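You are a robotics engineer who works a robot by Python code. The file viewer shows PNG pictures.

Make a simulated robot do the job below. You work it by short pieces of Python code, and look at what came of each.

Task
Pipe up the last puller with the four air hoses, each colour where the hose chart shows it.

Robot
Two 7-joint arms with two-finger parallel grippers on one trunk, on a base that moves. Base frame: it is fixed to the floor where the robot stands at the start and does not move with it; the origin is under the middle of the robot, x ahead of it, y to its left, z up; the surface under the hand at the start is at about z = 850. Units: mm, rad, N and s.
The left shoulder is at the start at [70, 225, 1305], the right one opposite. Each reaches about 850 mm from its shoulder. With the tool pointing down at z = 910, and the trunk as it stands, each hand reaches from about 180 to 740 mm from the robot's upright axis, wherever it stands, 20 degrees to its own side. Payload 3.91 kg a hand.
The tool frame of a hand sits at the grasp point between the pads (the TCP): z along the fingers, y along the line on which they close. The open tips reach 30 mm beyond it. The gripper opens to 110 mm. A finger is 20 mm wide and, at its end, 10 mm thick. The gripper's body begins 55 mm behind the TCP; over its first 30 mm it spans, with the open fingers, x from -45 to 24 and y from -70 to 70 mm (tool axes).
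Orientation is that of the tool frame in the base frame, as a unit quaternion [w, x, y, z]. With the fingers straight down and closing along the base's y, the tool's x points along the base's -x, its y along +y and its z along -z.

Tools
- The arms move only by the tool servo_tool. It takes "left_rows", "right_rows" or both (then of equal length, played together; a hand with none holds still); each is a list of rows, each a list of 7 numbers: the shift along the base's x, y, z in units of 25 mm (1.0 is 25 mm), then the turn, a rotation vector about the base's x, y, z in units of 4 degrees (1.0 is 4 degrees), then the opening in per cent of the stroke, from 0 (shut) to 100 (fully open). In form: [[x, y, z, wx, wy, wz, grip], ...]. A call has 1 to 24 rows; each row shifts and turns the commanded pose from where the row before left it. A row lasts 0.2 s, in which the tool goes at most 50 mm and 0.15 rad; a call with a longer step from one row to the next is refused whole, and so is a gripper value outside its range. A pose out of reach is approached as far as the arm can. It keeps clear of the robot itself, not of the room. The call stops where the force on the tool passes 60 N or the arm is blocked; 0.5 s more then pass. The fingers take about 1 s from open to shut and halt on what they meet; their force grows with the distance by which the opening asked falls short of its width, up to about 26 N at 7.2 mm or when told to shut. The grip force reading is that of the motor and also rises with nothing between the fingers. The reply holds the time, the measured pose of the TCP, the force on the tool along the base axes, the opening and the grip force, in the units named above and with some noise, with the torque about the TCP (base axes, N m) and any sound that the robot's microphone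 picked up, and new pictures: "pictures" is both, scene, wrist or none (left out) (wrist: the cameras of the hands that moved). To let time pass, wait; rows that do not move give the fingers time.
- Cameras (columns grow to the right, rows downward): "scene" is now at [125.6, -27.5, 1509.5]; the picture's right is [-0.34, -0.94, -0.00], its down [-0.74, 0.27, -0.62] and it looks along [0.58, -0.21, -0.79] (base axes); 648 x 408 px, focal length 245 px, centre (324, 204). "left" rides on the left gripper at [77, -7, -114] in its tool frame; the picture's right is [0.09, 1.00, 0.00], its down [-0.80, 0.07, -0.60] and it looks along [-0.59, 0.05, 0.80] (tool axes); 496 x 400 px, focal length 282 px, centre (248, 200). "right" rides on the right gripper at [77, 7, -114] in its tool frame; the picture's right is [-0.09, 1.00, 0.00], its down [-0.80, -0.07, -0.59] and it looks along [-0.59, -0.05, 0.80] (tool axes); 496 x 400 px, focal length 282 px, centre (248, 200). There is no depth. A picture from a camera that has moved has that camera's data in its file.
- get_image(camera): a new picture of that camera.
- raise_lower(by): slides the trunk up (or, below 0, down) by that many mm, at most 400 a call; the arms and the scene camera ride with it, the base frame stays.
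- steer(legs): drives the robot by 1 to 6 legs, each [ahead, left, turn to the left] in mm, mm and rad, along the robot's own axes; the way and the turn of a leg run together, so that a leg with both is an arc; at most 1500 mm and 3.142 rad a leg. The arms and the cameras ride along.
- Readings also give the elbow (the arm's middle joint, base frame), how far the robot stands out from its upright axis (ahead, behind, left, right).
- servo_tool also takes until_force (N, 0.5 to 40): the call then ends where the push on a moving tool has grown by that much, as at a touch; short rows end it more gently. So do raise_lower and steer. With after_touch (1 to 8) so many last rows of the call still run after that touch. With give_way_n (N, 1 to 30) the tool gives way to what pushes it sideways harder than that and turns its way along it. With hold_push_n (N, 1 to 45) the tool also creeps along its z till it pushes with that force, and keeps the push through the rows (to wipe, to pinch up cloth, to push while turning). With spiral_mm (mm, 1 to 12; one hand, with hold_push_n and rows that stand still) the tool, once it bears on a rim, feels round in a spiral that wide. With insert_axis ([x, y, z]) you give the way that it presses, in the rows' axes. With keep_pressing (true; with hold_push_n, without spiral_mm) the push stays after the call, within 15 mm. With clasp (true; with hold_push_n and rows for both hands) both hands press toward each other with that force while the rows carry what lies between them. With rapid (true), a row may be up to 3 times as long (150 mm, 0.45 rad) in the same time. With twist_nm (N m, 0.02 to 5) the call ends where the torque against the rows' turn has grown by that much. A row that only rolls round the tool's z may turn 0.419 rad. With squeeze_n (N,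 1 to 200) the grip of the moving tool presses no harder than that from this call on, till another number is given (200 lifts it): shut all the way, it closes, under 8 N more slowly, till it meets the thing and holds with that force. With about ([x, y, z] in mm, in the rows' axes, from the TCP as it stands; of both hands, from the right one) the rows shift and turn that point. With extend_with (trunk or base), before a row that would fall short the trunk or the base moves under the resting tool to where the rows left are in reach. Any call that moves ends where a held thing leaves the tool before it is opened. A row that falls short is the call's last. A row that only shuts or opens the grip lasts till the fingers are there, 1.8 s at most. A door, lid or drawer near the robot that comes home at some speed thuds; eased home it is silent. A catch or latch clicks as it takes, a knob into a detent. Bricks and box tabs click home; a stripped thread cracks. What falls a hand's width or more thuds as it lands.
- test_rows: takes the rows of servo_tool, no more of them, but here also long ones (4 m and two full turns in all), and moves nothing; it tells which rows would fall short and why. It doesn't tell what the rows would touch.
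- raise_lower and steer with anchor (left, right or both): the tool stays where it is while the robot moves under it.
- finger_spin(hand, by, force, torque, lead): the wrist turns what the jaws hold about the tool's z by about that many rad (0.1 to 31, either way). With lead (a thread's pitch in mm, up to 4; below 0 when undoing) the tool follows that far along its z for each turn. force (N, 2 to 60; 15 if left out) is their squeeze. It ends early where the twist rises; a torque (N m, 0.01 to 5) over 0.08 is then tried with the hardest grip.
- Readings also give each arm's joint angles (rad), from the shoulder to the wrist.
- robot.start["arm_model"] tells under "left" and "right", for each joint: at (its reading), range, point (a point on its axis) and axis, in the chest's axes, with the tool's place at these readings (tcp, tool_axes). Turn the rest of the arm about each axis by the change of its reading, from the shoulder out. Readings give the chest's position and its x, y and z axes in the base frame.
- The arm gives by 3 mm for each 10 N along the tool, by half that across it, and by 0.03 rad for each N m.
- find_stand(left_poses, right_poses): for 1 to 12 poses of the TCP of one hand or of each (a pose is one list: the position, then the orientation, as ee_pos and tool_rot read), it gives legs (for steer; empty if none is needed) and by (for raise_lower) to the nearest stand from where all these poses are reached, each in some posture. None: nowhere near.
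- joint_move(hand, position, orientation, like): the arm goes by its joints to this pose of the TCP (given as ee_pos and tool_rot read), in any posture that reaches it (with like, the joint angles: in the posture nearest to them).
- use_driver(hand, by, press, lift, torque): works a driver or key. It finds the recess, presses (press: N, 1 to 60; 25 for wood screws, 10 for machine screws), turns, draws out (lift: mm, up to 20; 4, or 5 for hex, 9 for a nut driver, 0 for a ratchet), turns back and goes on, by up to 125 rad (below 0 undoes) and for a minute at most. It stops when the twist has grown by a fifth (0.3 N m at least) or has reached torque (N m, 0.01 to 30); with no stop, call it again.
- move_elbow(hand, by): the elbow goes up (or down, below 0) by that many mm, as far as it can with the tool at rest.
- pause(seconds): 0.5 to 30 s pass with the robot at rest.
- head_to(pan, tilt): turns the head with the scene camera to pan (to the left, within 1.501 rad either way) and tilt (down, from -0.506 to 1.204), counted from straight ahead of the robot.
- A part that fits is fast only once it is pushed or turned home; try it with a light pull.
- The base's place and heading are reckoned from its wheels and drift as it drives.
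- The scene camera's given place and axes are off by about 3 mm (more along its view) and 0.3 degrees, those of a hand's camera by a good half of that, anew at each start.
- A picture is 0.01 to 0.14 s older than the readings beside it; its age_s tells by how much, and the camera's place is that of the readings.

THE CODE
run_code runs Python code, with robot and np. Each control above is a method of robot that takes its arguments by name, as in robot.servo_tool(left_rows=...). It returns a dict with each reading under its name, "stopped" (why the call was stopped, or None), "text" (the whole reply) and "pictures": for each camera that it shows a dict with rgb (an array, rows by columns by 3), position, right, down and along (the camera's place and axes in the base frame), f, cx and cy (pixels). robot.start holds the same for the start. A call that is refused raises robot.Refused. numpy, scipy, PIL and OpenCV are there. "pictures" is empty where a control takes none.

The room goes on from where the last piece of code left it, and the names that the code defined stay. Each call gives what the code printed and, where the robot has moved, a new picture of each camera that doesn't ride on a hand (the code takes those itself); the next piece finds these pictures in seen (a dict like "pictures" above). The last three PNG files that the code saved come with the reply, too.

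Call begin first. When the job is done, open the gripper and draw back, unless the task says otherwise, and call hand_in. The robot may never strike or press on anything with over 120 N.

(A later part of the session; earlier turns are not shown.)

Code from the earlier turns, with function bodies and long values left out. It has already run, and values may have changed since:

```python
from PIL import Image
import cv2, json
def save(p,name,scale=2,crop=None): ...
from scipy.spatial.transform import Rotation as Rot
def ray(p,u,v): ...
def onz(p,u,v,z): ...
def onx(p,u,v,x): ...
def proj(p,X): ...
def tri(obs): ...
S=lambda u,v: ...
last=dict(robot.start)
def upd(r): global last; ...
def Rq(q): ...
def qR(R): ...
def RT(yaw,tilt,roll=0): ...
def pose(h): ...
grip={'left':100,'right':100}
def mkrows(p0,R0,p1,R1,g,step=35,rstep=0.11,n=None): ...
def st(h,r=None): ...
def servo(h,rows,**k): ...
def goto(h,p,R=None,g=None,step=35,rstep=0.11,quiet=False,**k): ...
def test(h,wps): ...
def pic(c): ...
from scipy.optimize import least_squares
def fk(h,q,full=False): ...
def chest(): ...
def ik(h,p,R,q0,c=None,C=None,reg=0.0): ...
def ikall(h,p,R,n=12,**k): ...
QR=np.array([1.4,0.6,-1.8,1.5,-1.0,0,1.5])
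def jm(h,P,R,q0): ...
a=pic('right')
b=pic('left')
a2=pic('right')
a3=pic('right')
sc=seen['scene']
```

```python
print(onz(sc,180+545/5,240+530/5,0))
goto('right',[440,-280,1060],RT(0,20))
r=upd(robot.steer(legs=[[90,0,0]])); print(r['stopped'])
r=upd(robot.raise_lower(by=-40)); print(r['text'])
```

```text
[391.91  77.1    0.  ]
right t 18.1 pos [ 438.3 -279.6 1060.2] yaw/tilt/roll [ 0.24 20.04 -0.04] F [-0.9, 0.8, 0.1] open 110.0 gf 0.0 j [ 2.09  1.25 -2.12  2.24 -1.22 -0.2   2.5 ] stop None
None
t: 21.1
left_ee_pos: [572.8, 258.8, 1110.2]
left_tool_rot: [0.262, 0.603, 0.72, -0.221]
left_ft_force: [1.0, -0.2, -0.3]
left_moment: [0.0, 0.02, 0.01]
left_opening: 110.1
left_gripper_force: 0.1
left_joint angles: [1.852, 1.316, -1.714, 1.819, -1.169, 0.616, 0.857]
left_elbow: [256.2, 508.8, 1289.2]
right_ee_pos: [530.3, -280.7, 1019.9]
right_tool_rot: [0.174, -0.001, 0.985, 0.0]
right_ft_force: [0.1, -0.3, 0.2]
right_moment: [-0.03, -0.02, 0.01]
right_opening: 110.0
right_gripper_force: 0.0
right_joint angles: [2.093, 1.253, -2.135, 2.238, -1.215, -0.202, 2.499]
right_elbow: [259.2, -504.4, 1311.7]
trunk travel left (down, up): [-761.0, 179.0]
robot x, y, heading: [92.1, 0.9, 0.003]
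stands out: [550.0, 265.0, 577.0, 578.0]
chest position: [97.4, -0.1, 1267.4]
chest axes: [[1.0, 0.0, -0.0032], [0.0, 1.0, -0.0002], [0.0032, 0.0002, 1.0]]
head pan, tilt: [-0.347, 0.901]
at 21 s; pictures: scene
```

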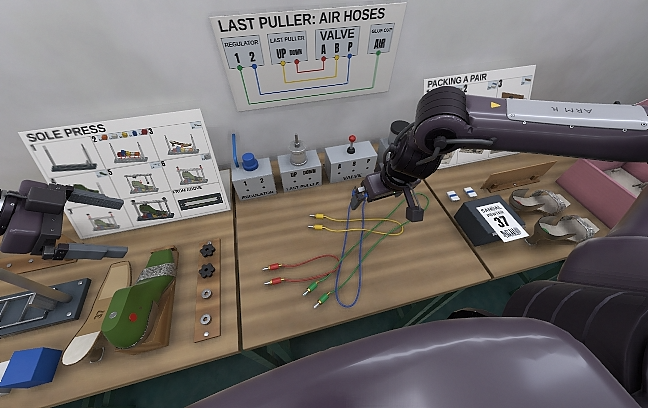

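```python
def show(p,name,scale=3,crop=(0,0,496,240),flip=True):
    im=Image.fromarray(p['rgb']).crop(crop)
    im=im.resize((int(im.width*scale),int(im.height*scale)),Image.LANCZOS)
    if flip: im=im.rotate(180)
    im.save(name)
V=[]
for i,(x,y) in enumerate(((650,-420),(665,-250),(680,-70))):
    goto('right',[x,y,950],RT(-5,42)); robot.pause(seconds=0.5)
    p=pic('right');V.append(p);show(p,f'v{i}.png')
```

```text
right t 23.4 pos [ 652.2 -419.1  951.5] yaw/tilt/roll [-4.65 42.13 -0.05] F [0.2, 0.3, 0.3] open 110.0 gf 0.0 j [ 1.85  1.39 -2.26  1.82 -0.47 -0.36  1.9 ] stop None
right t 25.5 pos [ 664.1 -251.7  947.9] yaw/tilt/roll [-4.87 41.99 -0.09] F [-0.4, 0.0, 0.1] open 110.0 gf 0.2 j [ 1.68  1.   -2.04  1.92 -0.7  -0.66  2.36] stop None
right t 28.4 pos [679.4 -69.5 951.3] yaw/tilt/roll [-5.19 41.99 -0.22] F [-1.0, -0.6, 0.0] open 110.0 gf 0.0 j [ 1.5   0.43 -1.79  1.67 -1.09 -0.79  2.79] stop None
at 29 s; pictures: scene, v0.png, v1.png, v2.png
```

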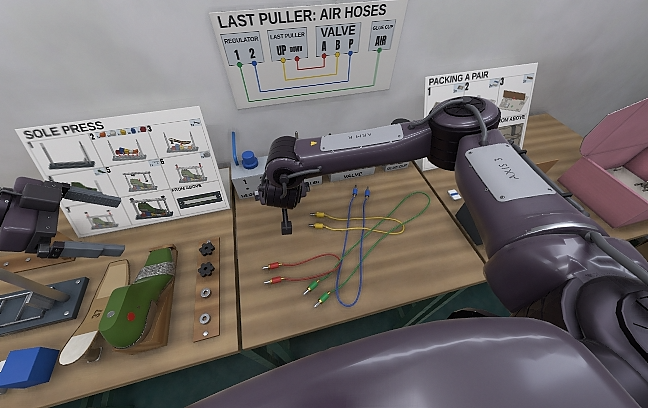

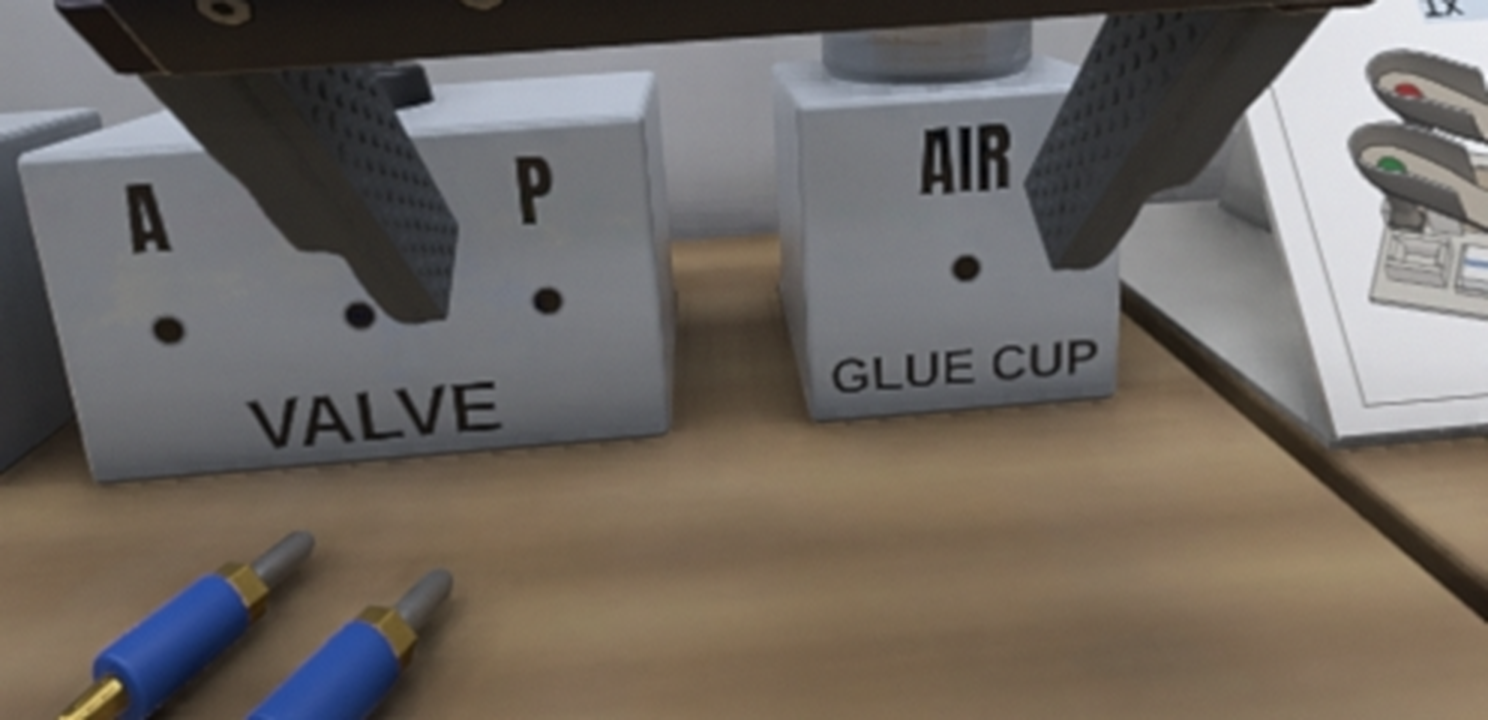

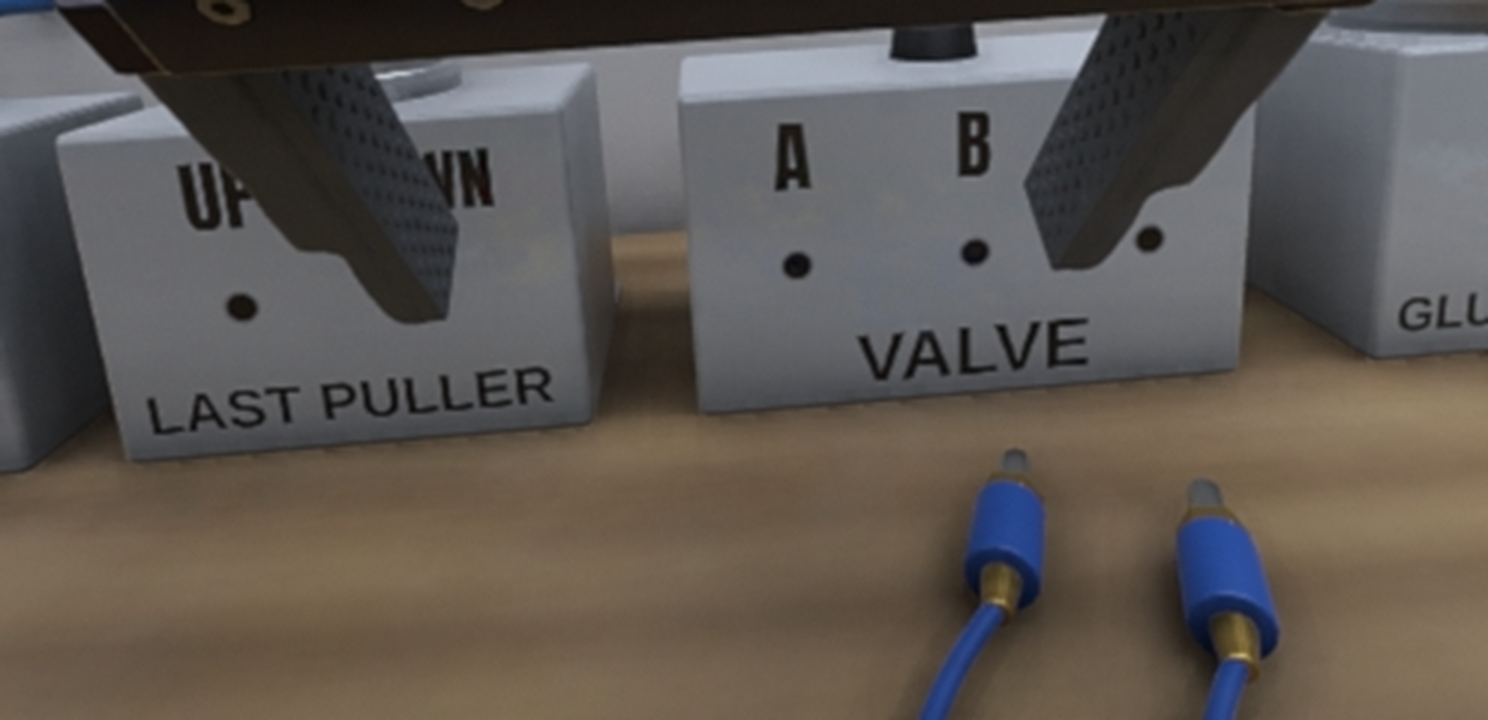

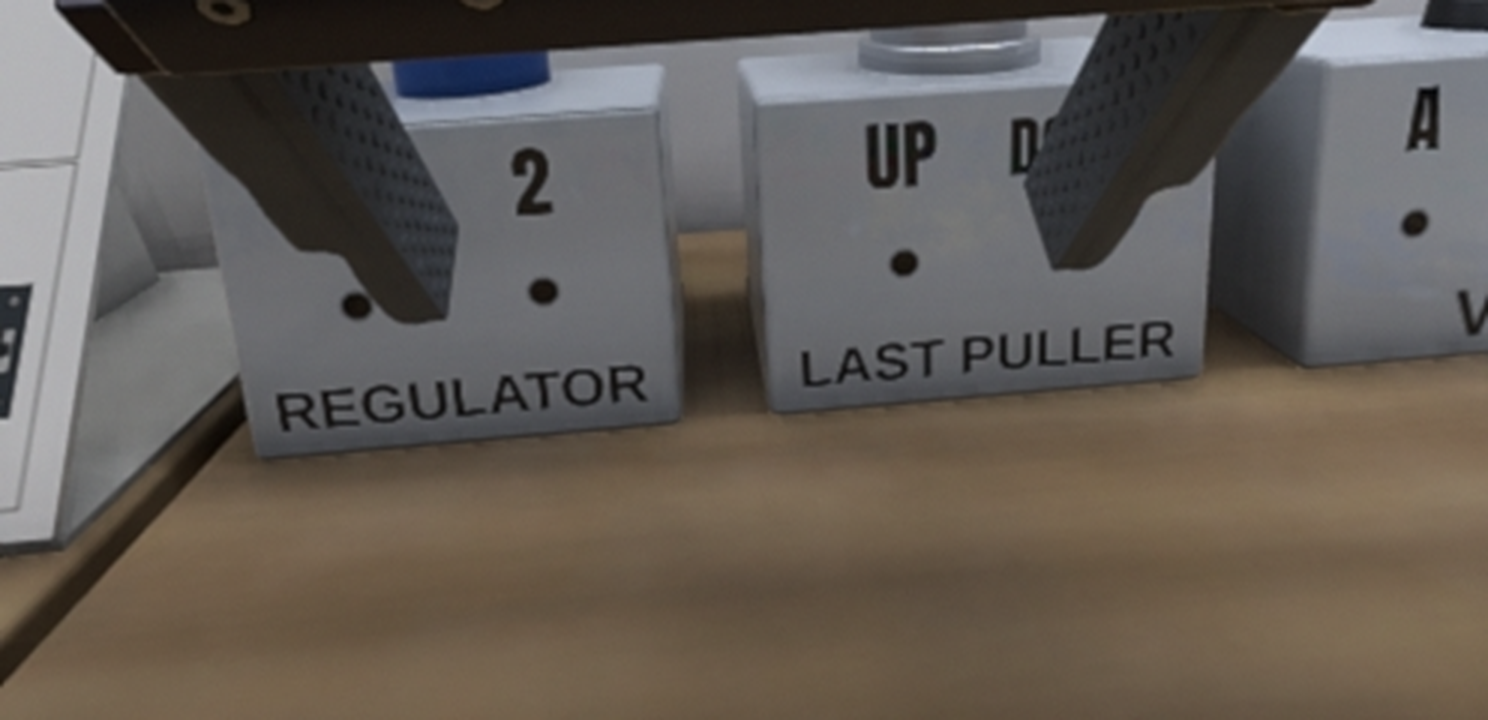

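```python
from scipy import ndimage as ndi
def F(u,v,scale=3,crop=(0,0,496,240)):  # flipped shown px -> picture px
    return crop[2]-u/scale-0.0, crop[3]-v/scale-0.0
def hole(p,u,v,w=9):
    g=p['rgb'].astype(float).mean(2); ui,vi=int(round(u)),int(round(v))
    W=w+6
    if ui-W<0 or vi-W<0 or ui+W>=g.shape[1] or vi+W>=g.shape[0]: return None
    c=g[vi-W:vi+W+1,ui-W:ui+W+1]; bg=np.percentile(c,65); lo=c[6:-6,6:-6].min()
    if lo>0.6*bg: return None
    lab,n=ndi.label(c<(bg+lo)/2); best=None
    for k in range(1,n+1):
        m=lab==k; ys,xs=np.nonzero(m)
        if ys.min()==0 or xs.min()==0 or ys.max()==2*W or xs.max()==2*W or m.sum()<10: continue
        md=ndi.binary_dilation(m,iterations=2); ring=ndi.binary_dilation(md,iterations=1)&~md
        if c[ring].min()<0.75*bg: continue
        wt=np.clip((np.median(c[ring])-c)/(np.median(c[ring])-lo*1.2),0,1)*md
        cy,cx=ndi.center_of_mass(wt); d=np.hypot(cx-W,cy-W)
        if d<w and(best is None or d<best[0]): best=(d,ui-W+cx+0.5,vi-W+cy+0.5,wt.sum())
    return None if best is None else best[1:]
PO={}
PO['A']=tri([(V[0],*F(168,330)),(V[1],*F(797,265)),(V[2],*F(1414,223))])
PO['B']=tri([(V[0],*F(359,315)),(V[1],*F(974,252))])
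PO['P']=tri([(V[0],*F(547,300)),(V[1],*F(1149,239))])
PO['UP']=tri([(V[1],*F(241,307)),(V[2],*F(903,263))])
for k in PO: print(k,PO[k])
PO={k:v[0] for k,v in PO.items()}
PO['AIR']=onz(V[0],*F(965,268),PO['P'][2]);PO['1']=onz(V[2],*F(356,305),PO['UP'][2]);PO['2']=onz(V[2],*F(543,291),PO['UP'][2])
PO['DOWN']=PO['UP']+(PO['B']-PO['A']);print(PO)
for p in V[:3]: p['tcp']=None
def look(P,R,h='right'):
    goto(h,P,R,quiet=True); upd(robot.pause(seconds=0.5))
    r=robot.get_image(camera=h); p=r['pictures'][h]; p['tcp']=pose(h); return p
for P,R in(([700,-20,960],RT(0,20)),([700,-140,930],RT(-5,30)),([690,-170,960],RT(25,30)),([690,-325,940],RT(-5,25)),([680,-300,950],RT(-35,35)),([680,-480,940],RT(-5,25)),([660,-500,950],RT(25,35)),([620,-400,1000],RT(-5,25)),([620,-200,1000],RT(20,25))):
    V.append(look(P,R)); st('right')
OB=[]
for i,p in enumerate(V):
    for k,X in PO.items():
        uv=proj(p,X); h=hole(p,*uv)
        if h: OB.append((i,k,h[0],h[1])); print(i,k,np.array(h[:2])-uv,'dia mm',round(2*np.sqrt(h[2]/np.pi)*((X-p['position'])@p['along'])/282,1))
```

```text
A (array([ 748.41, -274.19,  893.65]), [array([-0.2, -0. ]), array([ 0.3, -0.8]), array([-0.1,  0.8])])
B (array([ 744.02, -323.95,  893.92]), [array([0. , 0.4]), array([-0. , -0.3])])
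P (array([ 739.8 , -374.05,  893.79]), [array([0. , 0.3]), array([-0. , -0.3])])
UP (array([ 762.79, -124.76,  893.12]), [array([ 0. , -0.9]), array([0.1, 0.9])])
{'A': array([ 748.41, -274.19,  893.65]), 'B': array([ 744.02, -323.95,  893.92]), 'P': array([ 739.8 , -374.05,  893.79]), 'UP': array([ 762.79, -124.76,  893.12]), 'AIR': array([ 727.95, -488.75,  893.79]), '1': array([774.41,  24.59, 893.12]), '2': array([769.65, -25.11, 893.12]), 'DOWN': array([ 758.41, -174.52,  893.38])}
right t 30.7 pos [702.  -18.5 959.7] yaw/tilt/roll [-0.04 19.81  0.24] F [-0.1, -0.3, 0.3] open 110.0 gf 0.0 j [ 1.51  0.2  -1.65  1.22 -1.27 -0.32  2.55] stop None
right t 32.5 pos [ 695.8 -141.4  929.5] yaw/tilt/roll [-4.83 29.83 -0.14] F [-0.9, 0.2, -0.1] open 110.0 gf 0.1 j [ 1.47  0.59 -1.74  1.56 -1.05 -0.53  2.54] stop None
right t 35.0 pos [ 691.8 -170.8  961.9] yaw/tilt/roll [24.72 30.18  0.16] F [-0.1, 0.3, -0.1] open 110.0 gf 0.1 j [ 1.55  0.84 -1.78  1.68 -0.85 -0.23  1.91] stop None
right t 37.5 pos [ 690.2 -323.   940. ] yaw/tilt/roll [-4.82 24.98  0.01] F [0.1, -0.3, -1.0] open 110.0 gf 0.0 j [ 1.55  0.99 -1.81  1.57 -0.96 -0.28  2.18] stop None
right t 39.8 pos [ 681.  -300.2  950.1] yaw/tilt/roll [-35.07  35.02   0.08] F [-0.2, -1.3, 0.7] open 110.0 gf 0.0 j [ 1.5   0.84 -1.76  1.64 -1.21 -0.67  2.93] stop None
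right t 42.0 pos [ 674.9 -481.   940.9] yaw/tilt/roll [-5.29 25.09  0.  ] F [1.0, -0.6, 0.8] open 110.0 gf 0.0 j [ 1.57  1.22 -1.85  1.38 -0.87 -0.07  1.83] stop None
right t 44.7 pos [ 661.9 -501.5  947.2] yaw/tilt/roll [24.95 34.78 -0.07] F [-0.6, 0.2, -1.2] open 110.0 gf 0.2 j [ 1.54  1.35 -1.86  1.33 -0.68  0.3   1.24] stop None
right t 46.8 pos [ 620.7 -397.5 1002.1] yaw/tilt/roll [-4.7  25.32 -0.  ] F [0.3, 0.1, 0.5] open 110.0 gf 0.0 j [ 1.66  1.35 -1.74  1.82 -1.09 -0.23  2.07] stop None
right t 49.1 pos [ 620.4 -197.6 1000.5] yaw/tilt/roll [19.97 25.1  -0.08] F [0.0, 0.4, -0.1] open 110.0 gf 0.0 j [ 1.65  0.99 -1.75  1.95 -1.08 -0.25  2.13] stop None
0 A [ 0.01 -0.17] dia mm 7.9
0 B [-0.32 -0.57] dia mm 7.7
0 P [-0.21 -0.7 ] dia mm 7.5
0 AIR [-0.43 -0.17] dia mm 7.5
1 A [-0.35  0.54] dia mm 7.4
1 B [-0.33  0.15] dia mm 7.4
1 P [-0.16  0.18] dia mm 7.6
1 UP [-0.32  0.68] dia mm 7.9
2 A [-0.26 -1.1 ] dia mm 7.6
2 UP [-0.46 -1.06] dia mm 7.4
2 2 [-0.17 -0.27] dia mm 7.6
3 1 [0.26 1.11] dia mm 6.9
3 2 [-0.16  1.26] dia mm 6.8
3 DOWN [-2.81 -0.97] dia mm 7.3
4 B [-0.8   0.04] dia mm 7.5
4 UP [0.67 0.27] dia mm 7.4
4 2 [0.48 1.5 ] dia mm 7.5
4 DOWN [-0.   -0.05] dia mm 7.4
5 A [-1.02 -2.71] dia mm 8.0
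5 UP [-0.05 -1.95] dia mm 6.7
5 DOWN [-0.35 -2.56] dia mm 6.9
6 A [ 0.82 -0.61] dia mm 7.2
6 B [ 0.26 -1.04] dia mm 7.1
6 P [ 0.08 -1.21] dia mm 7.1
6 AIR [ 0.57 -0.42] dia mm 7.3
6 DOWN [ 2.35 -0.94] dia mm 7.6
7 A [ 0.86 -0.57] dia mm 7.4
7 B [ 0.48 -0.84] dia mm 6.8
7 P [ 0.26 -0.84] dia mm 6.6
8 AIR [-0.72 -0.23] dia mm 7.1
9 P [ 0.01 -0.59] dia mm 6.2
9 AIR [-0.02  0.09] dia mm 7.0
9 DOWN [ 0.17 -0.08] dia mm 5.7
10 A [0.44 0.86] dia mm 7.1
10 B [0.3  0.62] dia mm 6.8
10 P [0.57 0.53] dia mm 7.1
10 AIR [0.89 1.42] dia mm 6.9
11 B [0.29 0.84] dia mm 7.6
11 UP [0.33 0.86] dia mm 6.6
11 2 [-0.64  1.62] dia mm 6.1
11 DOWN [0.25 0.66] dia mm 6.8
at 49 s; pictures: scene
```

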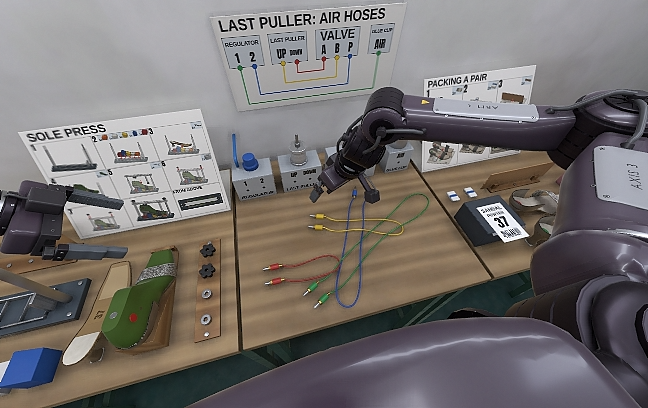

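```python
names=list(PO)
def corr(p,e):
    B=np.array([p['right'],p['down'],p['along']]).T
    q=dict(p); q['position']=np.array(p['position'])+B@e[:3]
    B2=B@Rot.from_rotvec(e[3:6]).as_matrix(); q['right'],q['down'],q['along']=B2.T
    return q
def res(x):
    e=x[:6]; X=dict(zip(names,x[6:].reshape(-1,3))); r=[]
    for i,k,u,v in OB: r+=list((proj(corr(V[i],e),X[k])-[u,v])/0.6)
    return np.r_[r,e[:3]/1.8,e[3:6]/0.003]
s=least_squares(res,np.r_[np.zeros(6),np.concatenate([PO[k] for k in names])],loss='soft_l1')
E=s.x[:6]; print(E[:3],np.degrees(E[3:]),np.sqrt(np.diag(np.linalg.inv(s.jac.T@s.jac)))[:6])
PX=dict(zip(names,s.x[6:].reshape(-1,3)))
for k in['1','2','UP','DOWN','A','B','P','AIR']: print(k,PX[k])
rr=s.fun[:-6].reshape(-1,2)*0.6
for i in range(len(V)): print(i,[ (o[1],tuple(np.round(r,1).tolist())) for o,r in zip(OB,rr) if o[0]==i])
for p in V[3:]:
    t,R=p['tcp']; print(R.T@(p['position']-t),R.T@p['along'],p['age_s'])
```

```text
[-0.51  2.2   1.15] [ 0.42  0.06 -0.04] [0.88 1.54 0.61 0.   0.   0.  ]
1 [-4380.33 -1009.2   5054.2 ]
2 [770.98 -25.58 894.01]
UP [ 763.15 -125.15  893.51]
DOWN [ 757.29 -174.93  894.2 ]
A [ 748.86 -274.5   893.8 ]
B [ 744.66 -324.25  894.05]
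P [ 740.27 -374.32  893.6 ]
AIR [ 729.33 -489.04  893.77]
0 [('A', (0.2, -0.1)), ('B', (0.5, 0.4)), ('P', (0.4, -0.0)), ('AIR', (0.8, -0.0))]
1 [('A', (0.4, -0.9)), ('B', (0.3, -0.5)), ('P', (-0.0, -1.0)), ('UP', (0.5, -0.7))]
2 [('A', (-0.3, 0.7)), ('UP', (0.3, 1.0)), ('2', (0.2, 1.2))]
3 [('1', (0.0, -0.0)), ('2', (0.1, -0.1)), ('DOWN', (0.5, 0.1))]
4 [('B', (0.1, -0.4)), ('UP', (-0.6, -0.5)), ('2', (-0.4, -0.4)), ('DOWN', (-0.7, -0.5))]
5 [('A', (0.2, 1.3)), ('UP', (-0.1, 1.9)), ('DOWN', (0.4, 1.6))]
6 [('A', (-0.5, 0.2)), ('B', (-0.1, 0.7)), ('P', (-0.1, 0.3)), ('AIR', (-0.3, 0.3)), ('DOWN', (-0.4, -0.0))]
7 [('A', (-0.2, -0.2)), ('B', (0.2, 0.5)), ('P', (0.1, 0.3))]
8 [('AIR', (1.1, 0.2))]
9 [('P', (-0.0, 0.3)), ('AIR', (-0.6, -0.3)), ('DOWN', (1.3, 0.9))]
10 [('A', (-0.3, -0.5)), ('B', (-0.2, -0.2)), ('P', (-0.5, -0.5)), ('AIR', (-0.7, -0.8))]
11 [('B', (-0.8, -0.9)), ('UP', (-0.5, -0.3)), ('2', (0.2, -0.1)), ('DOWN', (-0.3, -0.7))]
[  78.41    7.   -115.16] [-0.59 -0.05  0.8 ] 0.053
[  77.22    8.06 -113.7 ] [-0.59 -0.05  0.8 ] 0.051
[  79.42    7.85 -113.38] [-0.59 -0.05  0.81] 0.031
[  79.16    7.59 -113.67] [-0.59 -0.05  0.8 ] 0.028
[  77.66    6.9  -114.14] [-0.59 -0.05  0.8 ] 0.025
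[  77.54    6.26 -112.61] [-0.59 -0.05  0.8 ] 0.039
[  77.      7.63 -112.9 ] [-0.59 -0.05  0.8 ] 0.052
[  78.44    6.11 -114.11] [-0.59 -0.05  0.8 ] 0.049
[  76.96    8.16 -114.79] [-0.59 -0.05  0.8 ] 0.03
at 49 s; pictures: none, as the robot has not moved
```

```python
YAW=-5.1; N=np.array([np.cos(np.radians(YAW)),np.sin(np.radians(YAW)),0]); L=np.array([-N[1],N[0],0]); Z=np.array([0,0,1.])
PX['1']=PX['2']+50*L
for i in range(4):
    r=robot.get_image(camera='right'); print(r.get('right_ee_pos'),r.get('right_tool_rot'),r['pictures']['right']['position'],r.get('t'))
print(r['text'])
def look(P,R,h='right',g=None):
    goto(h,P,R,g=g,quiet=True); upd(robot.pause(seconds=0.7))
    r=robot.get_image(camera=h); p=r['pictures'][h]; p['tcp']=pose(h)
    return corr(p,E) if h=='right' else p
b1=look([665,-318,935],RT(-28,5));show(b1,'v0.png');st('right')
b2=look([668,-325,925],RT(50,15));show(b2,'v1.png');st('right')
```

```text
None None [ 506.3 -230.2 1071.8] None
None None [ 506.3 -230.2 1071.8] None
None None [ 506.3 -230.2 1071.8] None
None None [ 506.3 -230.2 1071.8] None
taken
right t 52.7 pos [ 667.  -322.4  932.5] yaw/tilt/roll [-28.05   4.95   0.05] F [0.3, -0.2, 0.0] open 110.0 gf 0.1 j [ 1.57  0.79 -1.79  1.29 -1.3  -0.01  2.56] stop None
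right t 56.5 pos [ 668.9 -324.9  925.4] yaw/tilt/roll [49.97 14.85  0.05] F [0.2, 0.0, 0.7] open 110.0 gf 0.1 j [ 1.61  0.94 -1.92  1.37 -1.02  0.19  1.17] stop None
at 56 s; pictures: scene, v0.png, v1.png
```

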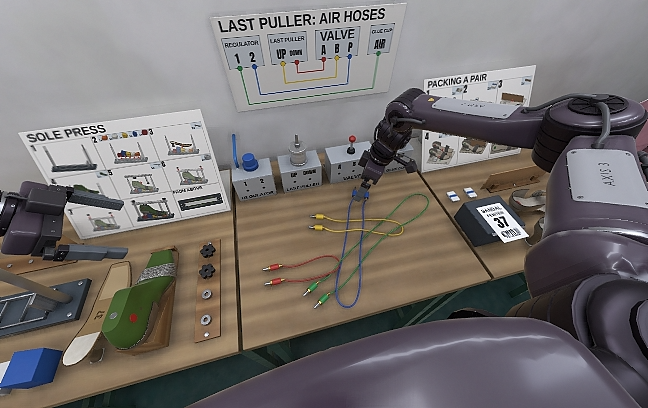

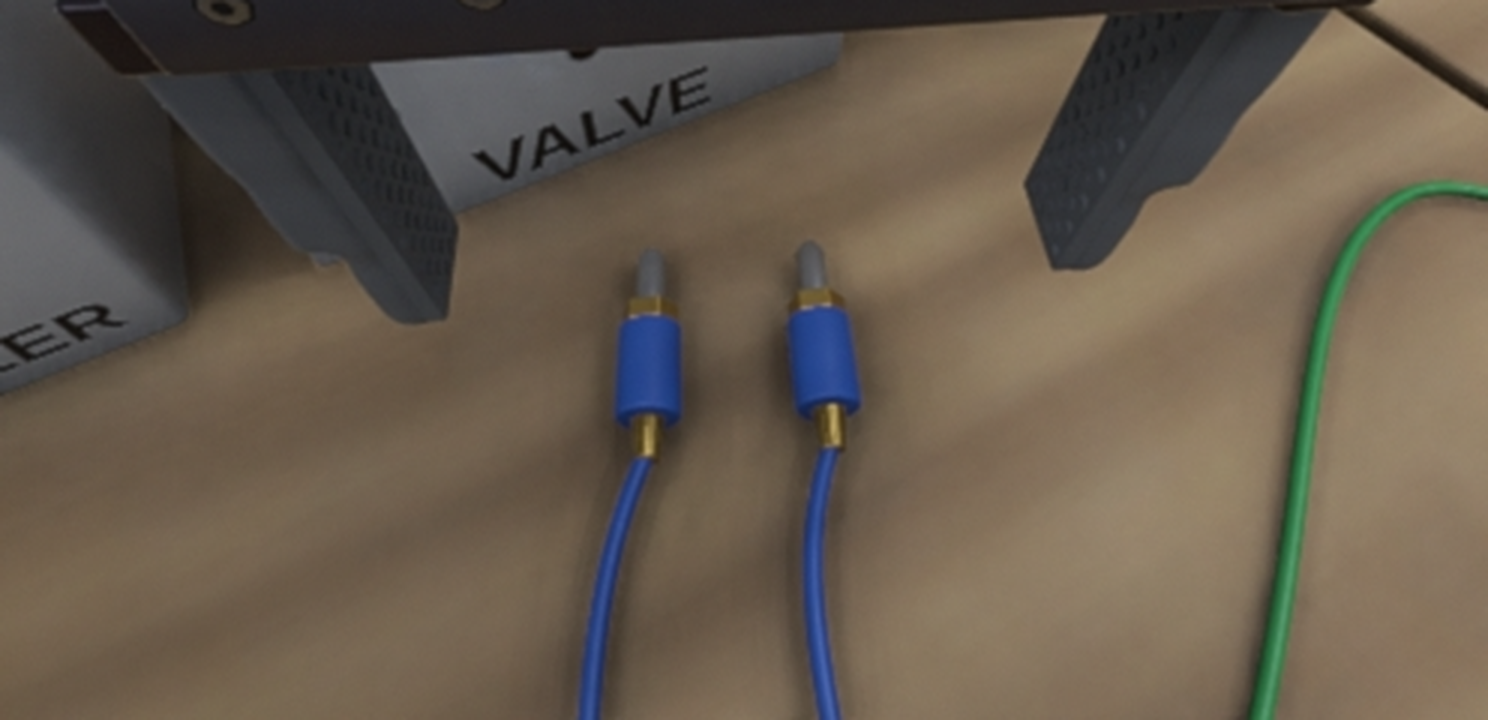

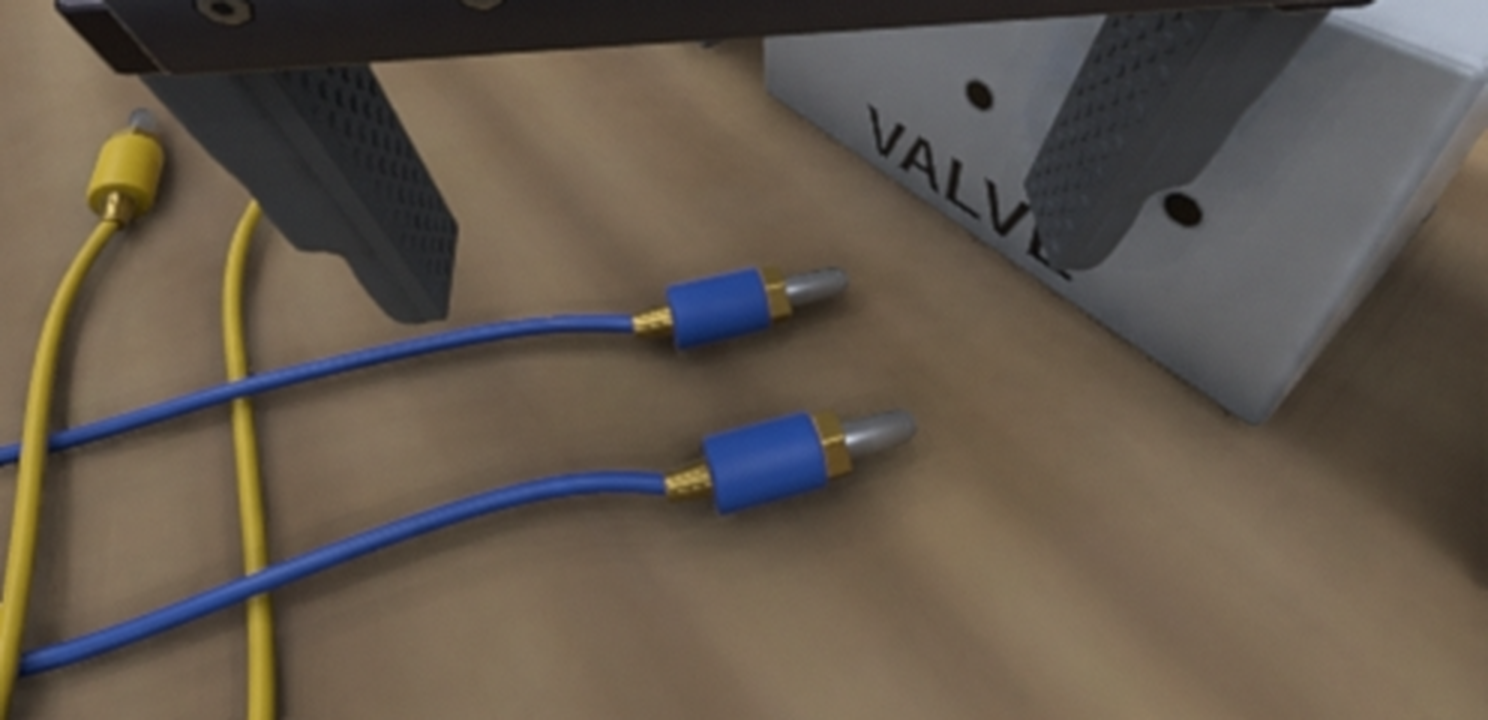

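```python
for i in range(5):
    r=upd(robot.pause(seconds=0.5)); p=pic('right'); t,R=pose('right'); print(r['t'],t,p['position'],R.T@(p['position']-t),r['chest position'])
for nm,o in dict(tipL=((652,249),(848,280)),tailL=((646,457),(634,325)),tipR=((810,240),(917,426)),tailR=((833,449),(665,487)),
                 midL=((648,368),(718,307)),midR=((824,358),(765,461))).items():
    X,e=tri([(b1,*F(*o[0])),(b2,*F(*o[1]))]); print(nm,X,e); globals()[nm]=X
for a_,b_ in((tipL,tailL),(tipR,tailR)):
    d=a_-b_; print(np.linalg.norm(d),np.degrees(np.arctan2(d[1],d[0])),np.degrees(np.arcsin(d[2]/np.linalg.norm(d))))
for uv in((665,487),(708,474),(820,447),(848,441),(917,426)):
    X=onz(b2,*F(*uv),tipR[2]); print((X-tipR)@(tipR-tailR)/np.linalg.norm(tipR-tailR))
dep=(midR-b1['position'])@b1['along']; print('sleeve dia',63/3*dep/282,'nipple',27/3*((tipR-b1['position'])@b1['along'])/282)
print('box corner',tri([(b1,*F(836,66)),(b2,*F(1259,425)),(corr(V[0],E),*F(668,433)),(corr(V[1],E),*F(1236,369))]))
```

```text
57.0 [ 668.9 -324.8  925.4] [ 595.8 -399.9 1014.4] [  78.22    7.77 -112.81] [99.1, -0.2, 1267.8]
57.5 [ 669.  -324.8  925.4] [ 595.8 -399.9 1014.4] [  78.28    7.85 -112.83] [99.1, -0.2, 1267.8]
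58.0 [ 668.9 -324.8  925.4] [ 595.8 -399.9 1014.4] [  78.22    7.77 -112.81] [99.1, -0.2, 1267.8]
58.5 [ 669.  -324.8  925.5] [ 595.8 -400.  1014.4] [  78.38    7.78 -112.75] [99.1, -0.2, 1267.8]
59.0 [ 669.  -324.8  925.5] [ 595.8 -400.  1014.4] [  78.38    7.78 -112.75] [99.1, -0.2, 1267.8]
tipL [ 707.07 -318.88  855.22] [array([0.3, 0.8]), array([ 0.6, -0.7])]
tailL [ 661.91 -292.42  855.94] [array([0.6, 1.3]), array([ 0.9, -0.9])]
tipR [ 686.86 -353.96  855.75] [array([0.3, 0.7]), array([ 0.6, -0.8])]
tailR [ 641.5  -326.91  856.13] [array([0.8, 1.4]), array([ 1.3, -1.3])]
midL [ 679.23 -302.49  855.77] [array([0.4, 0.9]), array([ 0.7, -0.7])]
midR [ 658.83 -337.41  856.95] [array([0.6, 1.1]), array([ 1. , -1.1])]
52.348649072477734 -30.3643416275274 -0.7954771603204577
52.8160893444943 -30.810760240461086 -0.4117006886075847
-51.946349619057045
-43.25138144990318
-20.12268149862221
-14.226569740367335
0.5824448749160076
sleeve dia 14.506158023674987 nipple 6.924328822844381
box corner (array([ 739.45, -403.33,  849.85]), [array([-0.4,  2.8]), array([ 1.6, -1.7]), array([0.8, 0.1]), array([ 0.3, -1.3])])
at 59 s; pictures: scene
```

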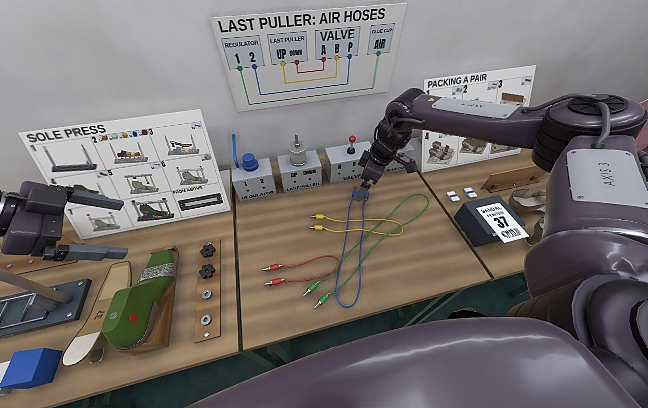

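```python
TILT=16
def fine(h,P,R,tol=0.4,n=3,g=None):
    for i in range(n):
        p,Rm=pose(h)
        if i>0 or g is None:
            if np.linalg.norm(p-P)<tol and np.linalg.norm(Rot.from_matrix(R@Rm.T).as_rotvec())<0.004: break
        goto(h,P,R,g=g,quiet=True); upd(robot.pause(seconds=0.5))
def snap(h='right'):
    p=pic(h); p['tcp']=pose(h); return corr(p,E) if h=='right' else p
def dirv(y): return np.array([np.cos(np.radians(y)),np.sin(np.radians(y)),0])
def mark(p,pts,name,scale=4,crop=(120,0,376,240)):
    im=Image.fromarray(p['rgb']).crop(crop); im=np.array(im.resize((im.width*scale,im.height*scale),Image.LANCZOS).rotate(180))
    for X in pts:
        u,v=proj(p,X); cv2.drawMarker(im,(int(round((crop[2]-u)*scale)),int(round((crop[3]-v)*scale))),(255,0,255),cv2.MARKER_CROSS,12,1)
    Image.fromarray(im).save(name)
def G(u,v): return F(u,v,4,(120,0,376,240))
# top things
pv=corr(V[0],E)
def onface(p,u,v,X0,off=0):
    o,d=ray(p,u,v); return o+d*((X0+off*N-o)@N)/(d@N)
top=onface(pv,*F(797,108),PX['AIR']); cup=onz(pv,*F(925,80),top[2]); print('box top',top,'cup set back',(cup-PX['AIR'])@N)
yaw=-30.6; d=dirv(yaw); mid=tipR-32*d; mid[2]=856
R=RT(yaw,TILT); Pg=mid-7*d+25.2*Z
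goto('right',Pg+45*Z,R,g=29); fine('right',Pg+22*Z,R); st('right')
p=snap(); mark(p,[tipR,tailR,mid],'v0.png')
```

```text
box top [ 733.27 -444.89  942.45] cup set back 28.60123070733684
right t 62.1 pos [ 652.2 -332.8  928. ] yaw/tilt/roll [-30.4   16.08  -0.4 ] F [0.1, -0.5, 0.6] open 31.8 gf 0.0 j [ 1.55  0.93 -1.8   1.53 -1.2  -0.26  2.69] stop None
right t 65.3 pos [ 653.3 -333.5  903.5] yaw/tilt/roll [-31.06  15.84   0.11] F [-0.9, 0.5, 0.1] open 31.8 gf 0.1 j [ 1.49  0.91 -1.8   1.5  -1.15 -0.28  2.68] stop None
at 65 s; pictures: scene, v0.png
```

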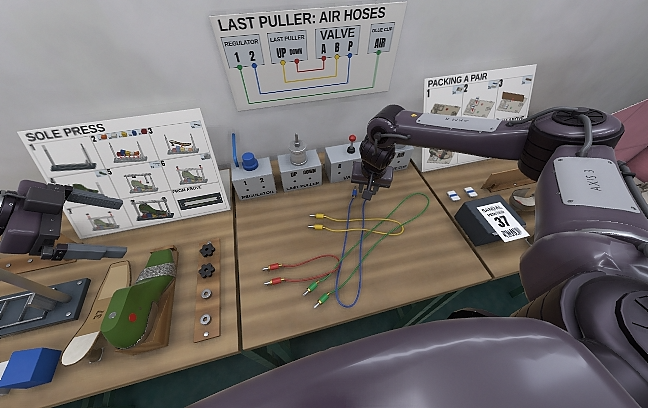

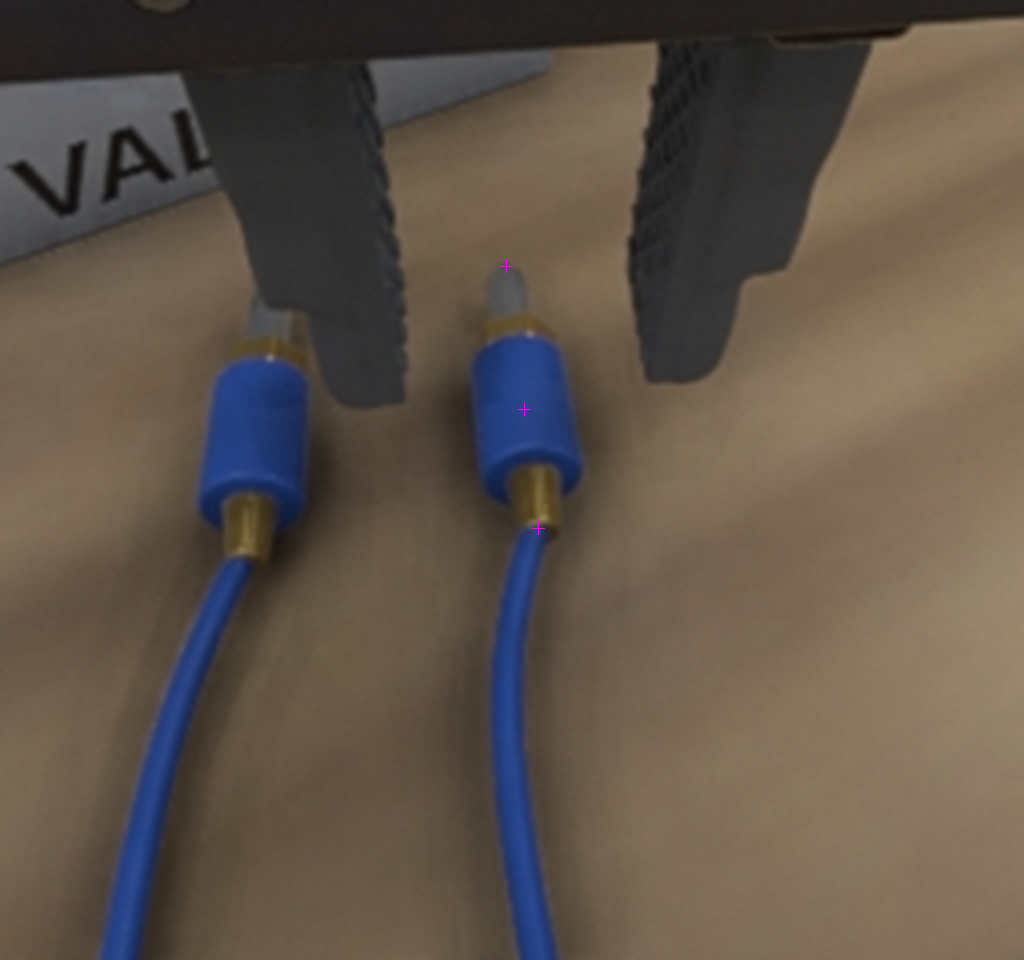

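```python
def rel(h,dv,n=1,g=None,**k):
    if g is not None: grip[h]=g
    return servo(h,[[*map(float,np.array(dv)/n/25),0,0,0,float(grip[h])]]*n,**k)
rel('right',[0,0,-17],2); st('right')
r=rel('right',[0,0,-9],12,until_force=3); st('right'); print(r['text'])
```

```text
right t 66.2 pos [ 652.5 -332.9  884.3] yaw/tilt/roll [-31.06  15.84   0.11] F [0.2, 0.9, 0.3] open 31.8 gf 0.1 j [ 1.46  0.9  -1.81  1.48 -1.11 -0.29  2.67] stop None
right t 68.2 pos [ 652.3 -332.6  882.6] yaw/tilt/roll [-31.06  15.84   0.11] F [0.2, 0.7, -0.2] open 31.8 gf 0.1 j [ 1.45  0.9  -1.81  1.48 -1.1  -0.29  2.67] stop stopped in row 7 (right hand): the force on the tool changed by as much as was asked; the commanded pose now lies on the row's line, as far along as the tool got
t: 68.2
left_ee_pos: [573.6, 260.0, 1109.8]
left_tool_rot: [0.261, 0.603, 0.72, -0.222]
left_ft_force: [-0.3, 0.3, -0.2]
left_moment: [-0.03, 0.01, 0.0]
left_opening: 110.1
left_gripper_force: 0.0
left_joint angles: [1.925, 1.316, -1.796, 1.826, -1.147, 0.628, 0.867]
left_elbow: [252.5, 509.3, 1293.2]
right_ee_pos: [652.3, -332.6, 882.6]
right_tool_rot: [0.133, 0.265, 0.954, -0.036]
right_ft_force: [0.2, 0.7, -0.2]
right_moment: [-0.02, -0.04, -0.02]
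right_opening: 31.8
right_gripper_force: 0.1
right_joint angles: [1.45, 0.899, -1.81, 1.478, -1.103, -0.293, 2.67]
right_elbow: [360.4, -452.4, 1238.3]
right joints allow a turn about the tool's z of: [0.349, -5.934]
trunk travel left (down, up): [-761.0, 179.0]
robot x, y, heading: [92.1, 0.9, 0.003]
stands out: [594.0, 265.0, 578.0, 520.0]
chest position: [98.8, 0.2, 1265.2]
chest axes: [[1.0, -0.0001, -0.0041], [0.0001, 1.0, -0.0002], [0.0041, 0.0002, 1.0]]
head pan, tilt: [-0.347, 0.901]
stopped in row 7 (right hand): the force on the tool changed by as much as was asked; the commanded pose now lies on the row's line, as far along as the tool got
at 68 s; pictures: scene
```

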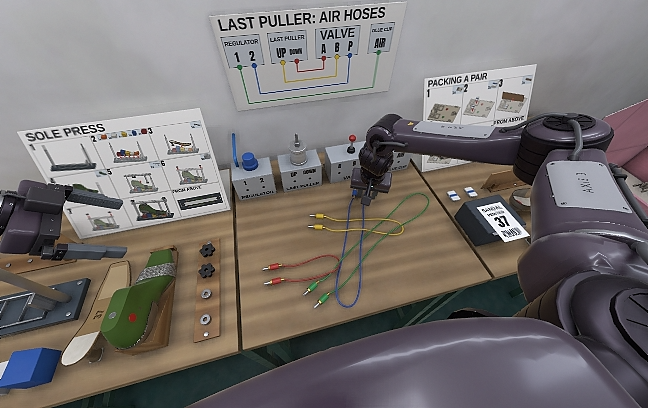

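```python
p0=snap(); mark(p0,[tipR,tailR,mid],'v0.png')
rel('right',[0,0,0],1,g=0); upd(robot.pause(seconds=0.5)); st('right')
p1=snap(); mark(p1,[tipR,tailR,mid],'v1.png')
rel('right',-10*d+38*Z,4); upd(robot.pause(seconds=0.5)); st('right')
p2=snap(); mark(p2,[],'v2.png')
```

```text
right t 69.8 pos [ 652.  -332.1  882.7] yaw/tilt/roll [-30.92  16.02  -0.1 ] F [0.2, 0.0, 0.5] open 13.9 gf 26.1 j [ 1.45  0.9  -1.81  1.48 -1.1  -0.3   2.67] stop None
right t 71.4 pos [ 641.9 -326.1  919.8] yaw/tilt/roll [-30.92  16.02  -0.1 ] F [0.3, 0.2, -0.5] open 13.9 gf 25.7 j [ 1.51  0.94 -1.76  1.58 -1.21 -0.3   2.72] stop None
at 71 s; pictures: scene, v0.png, v1.png, v2.png
```

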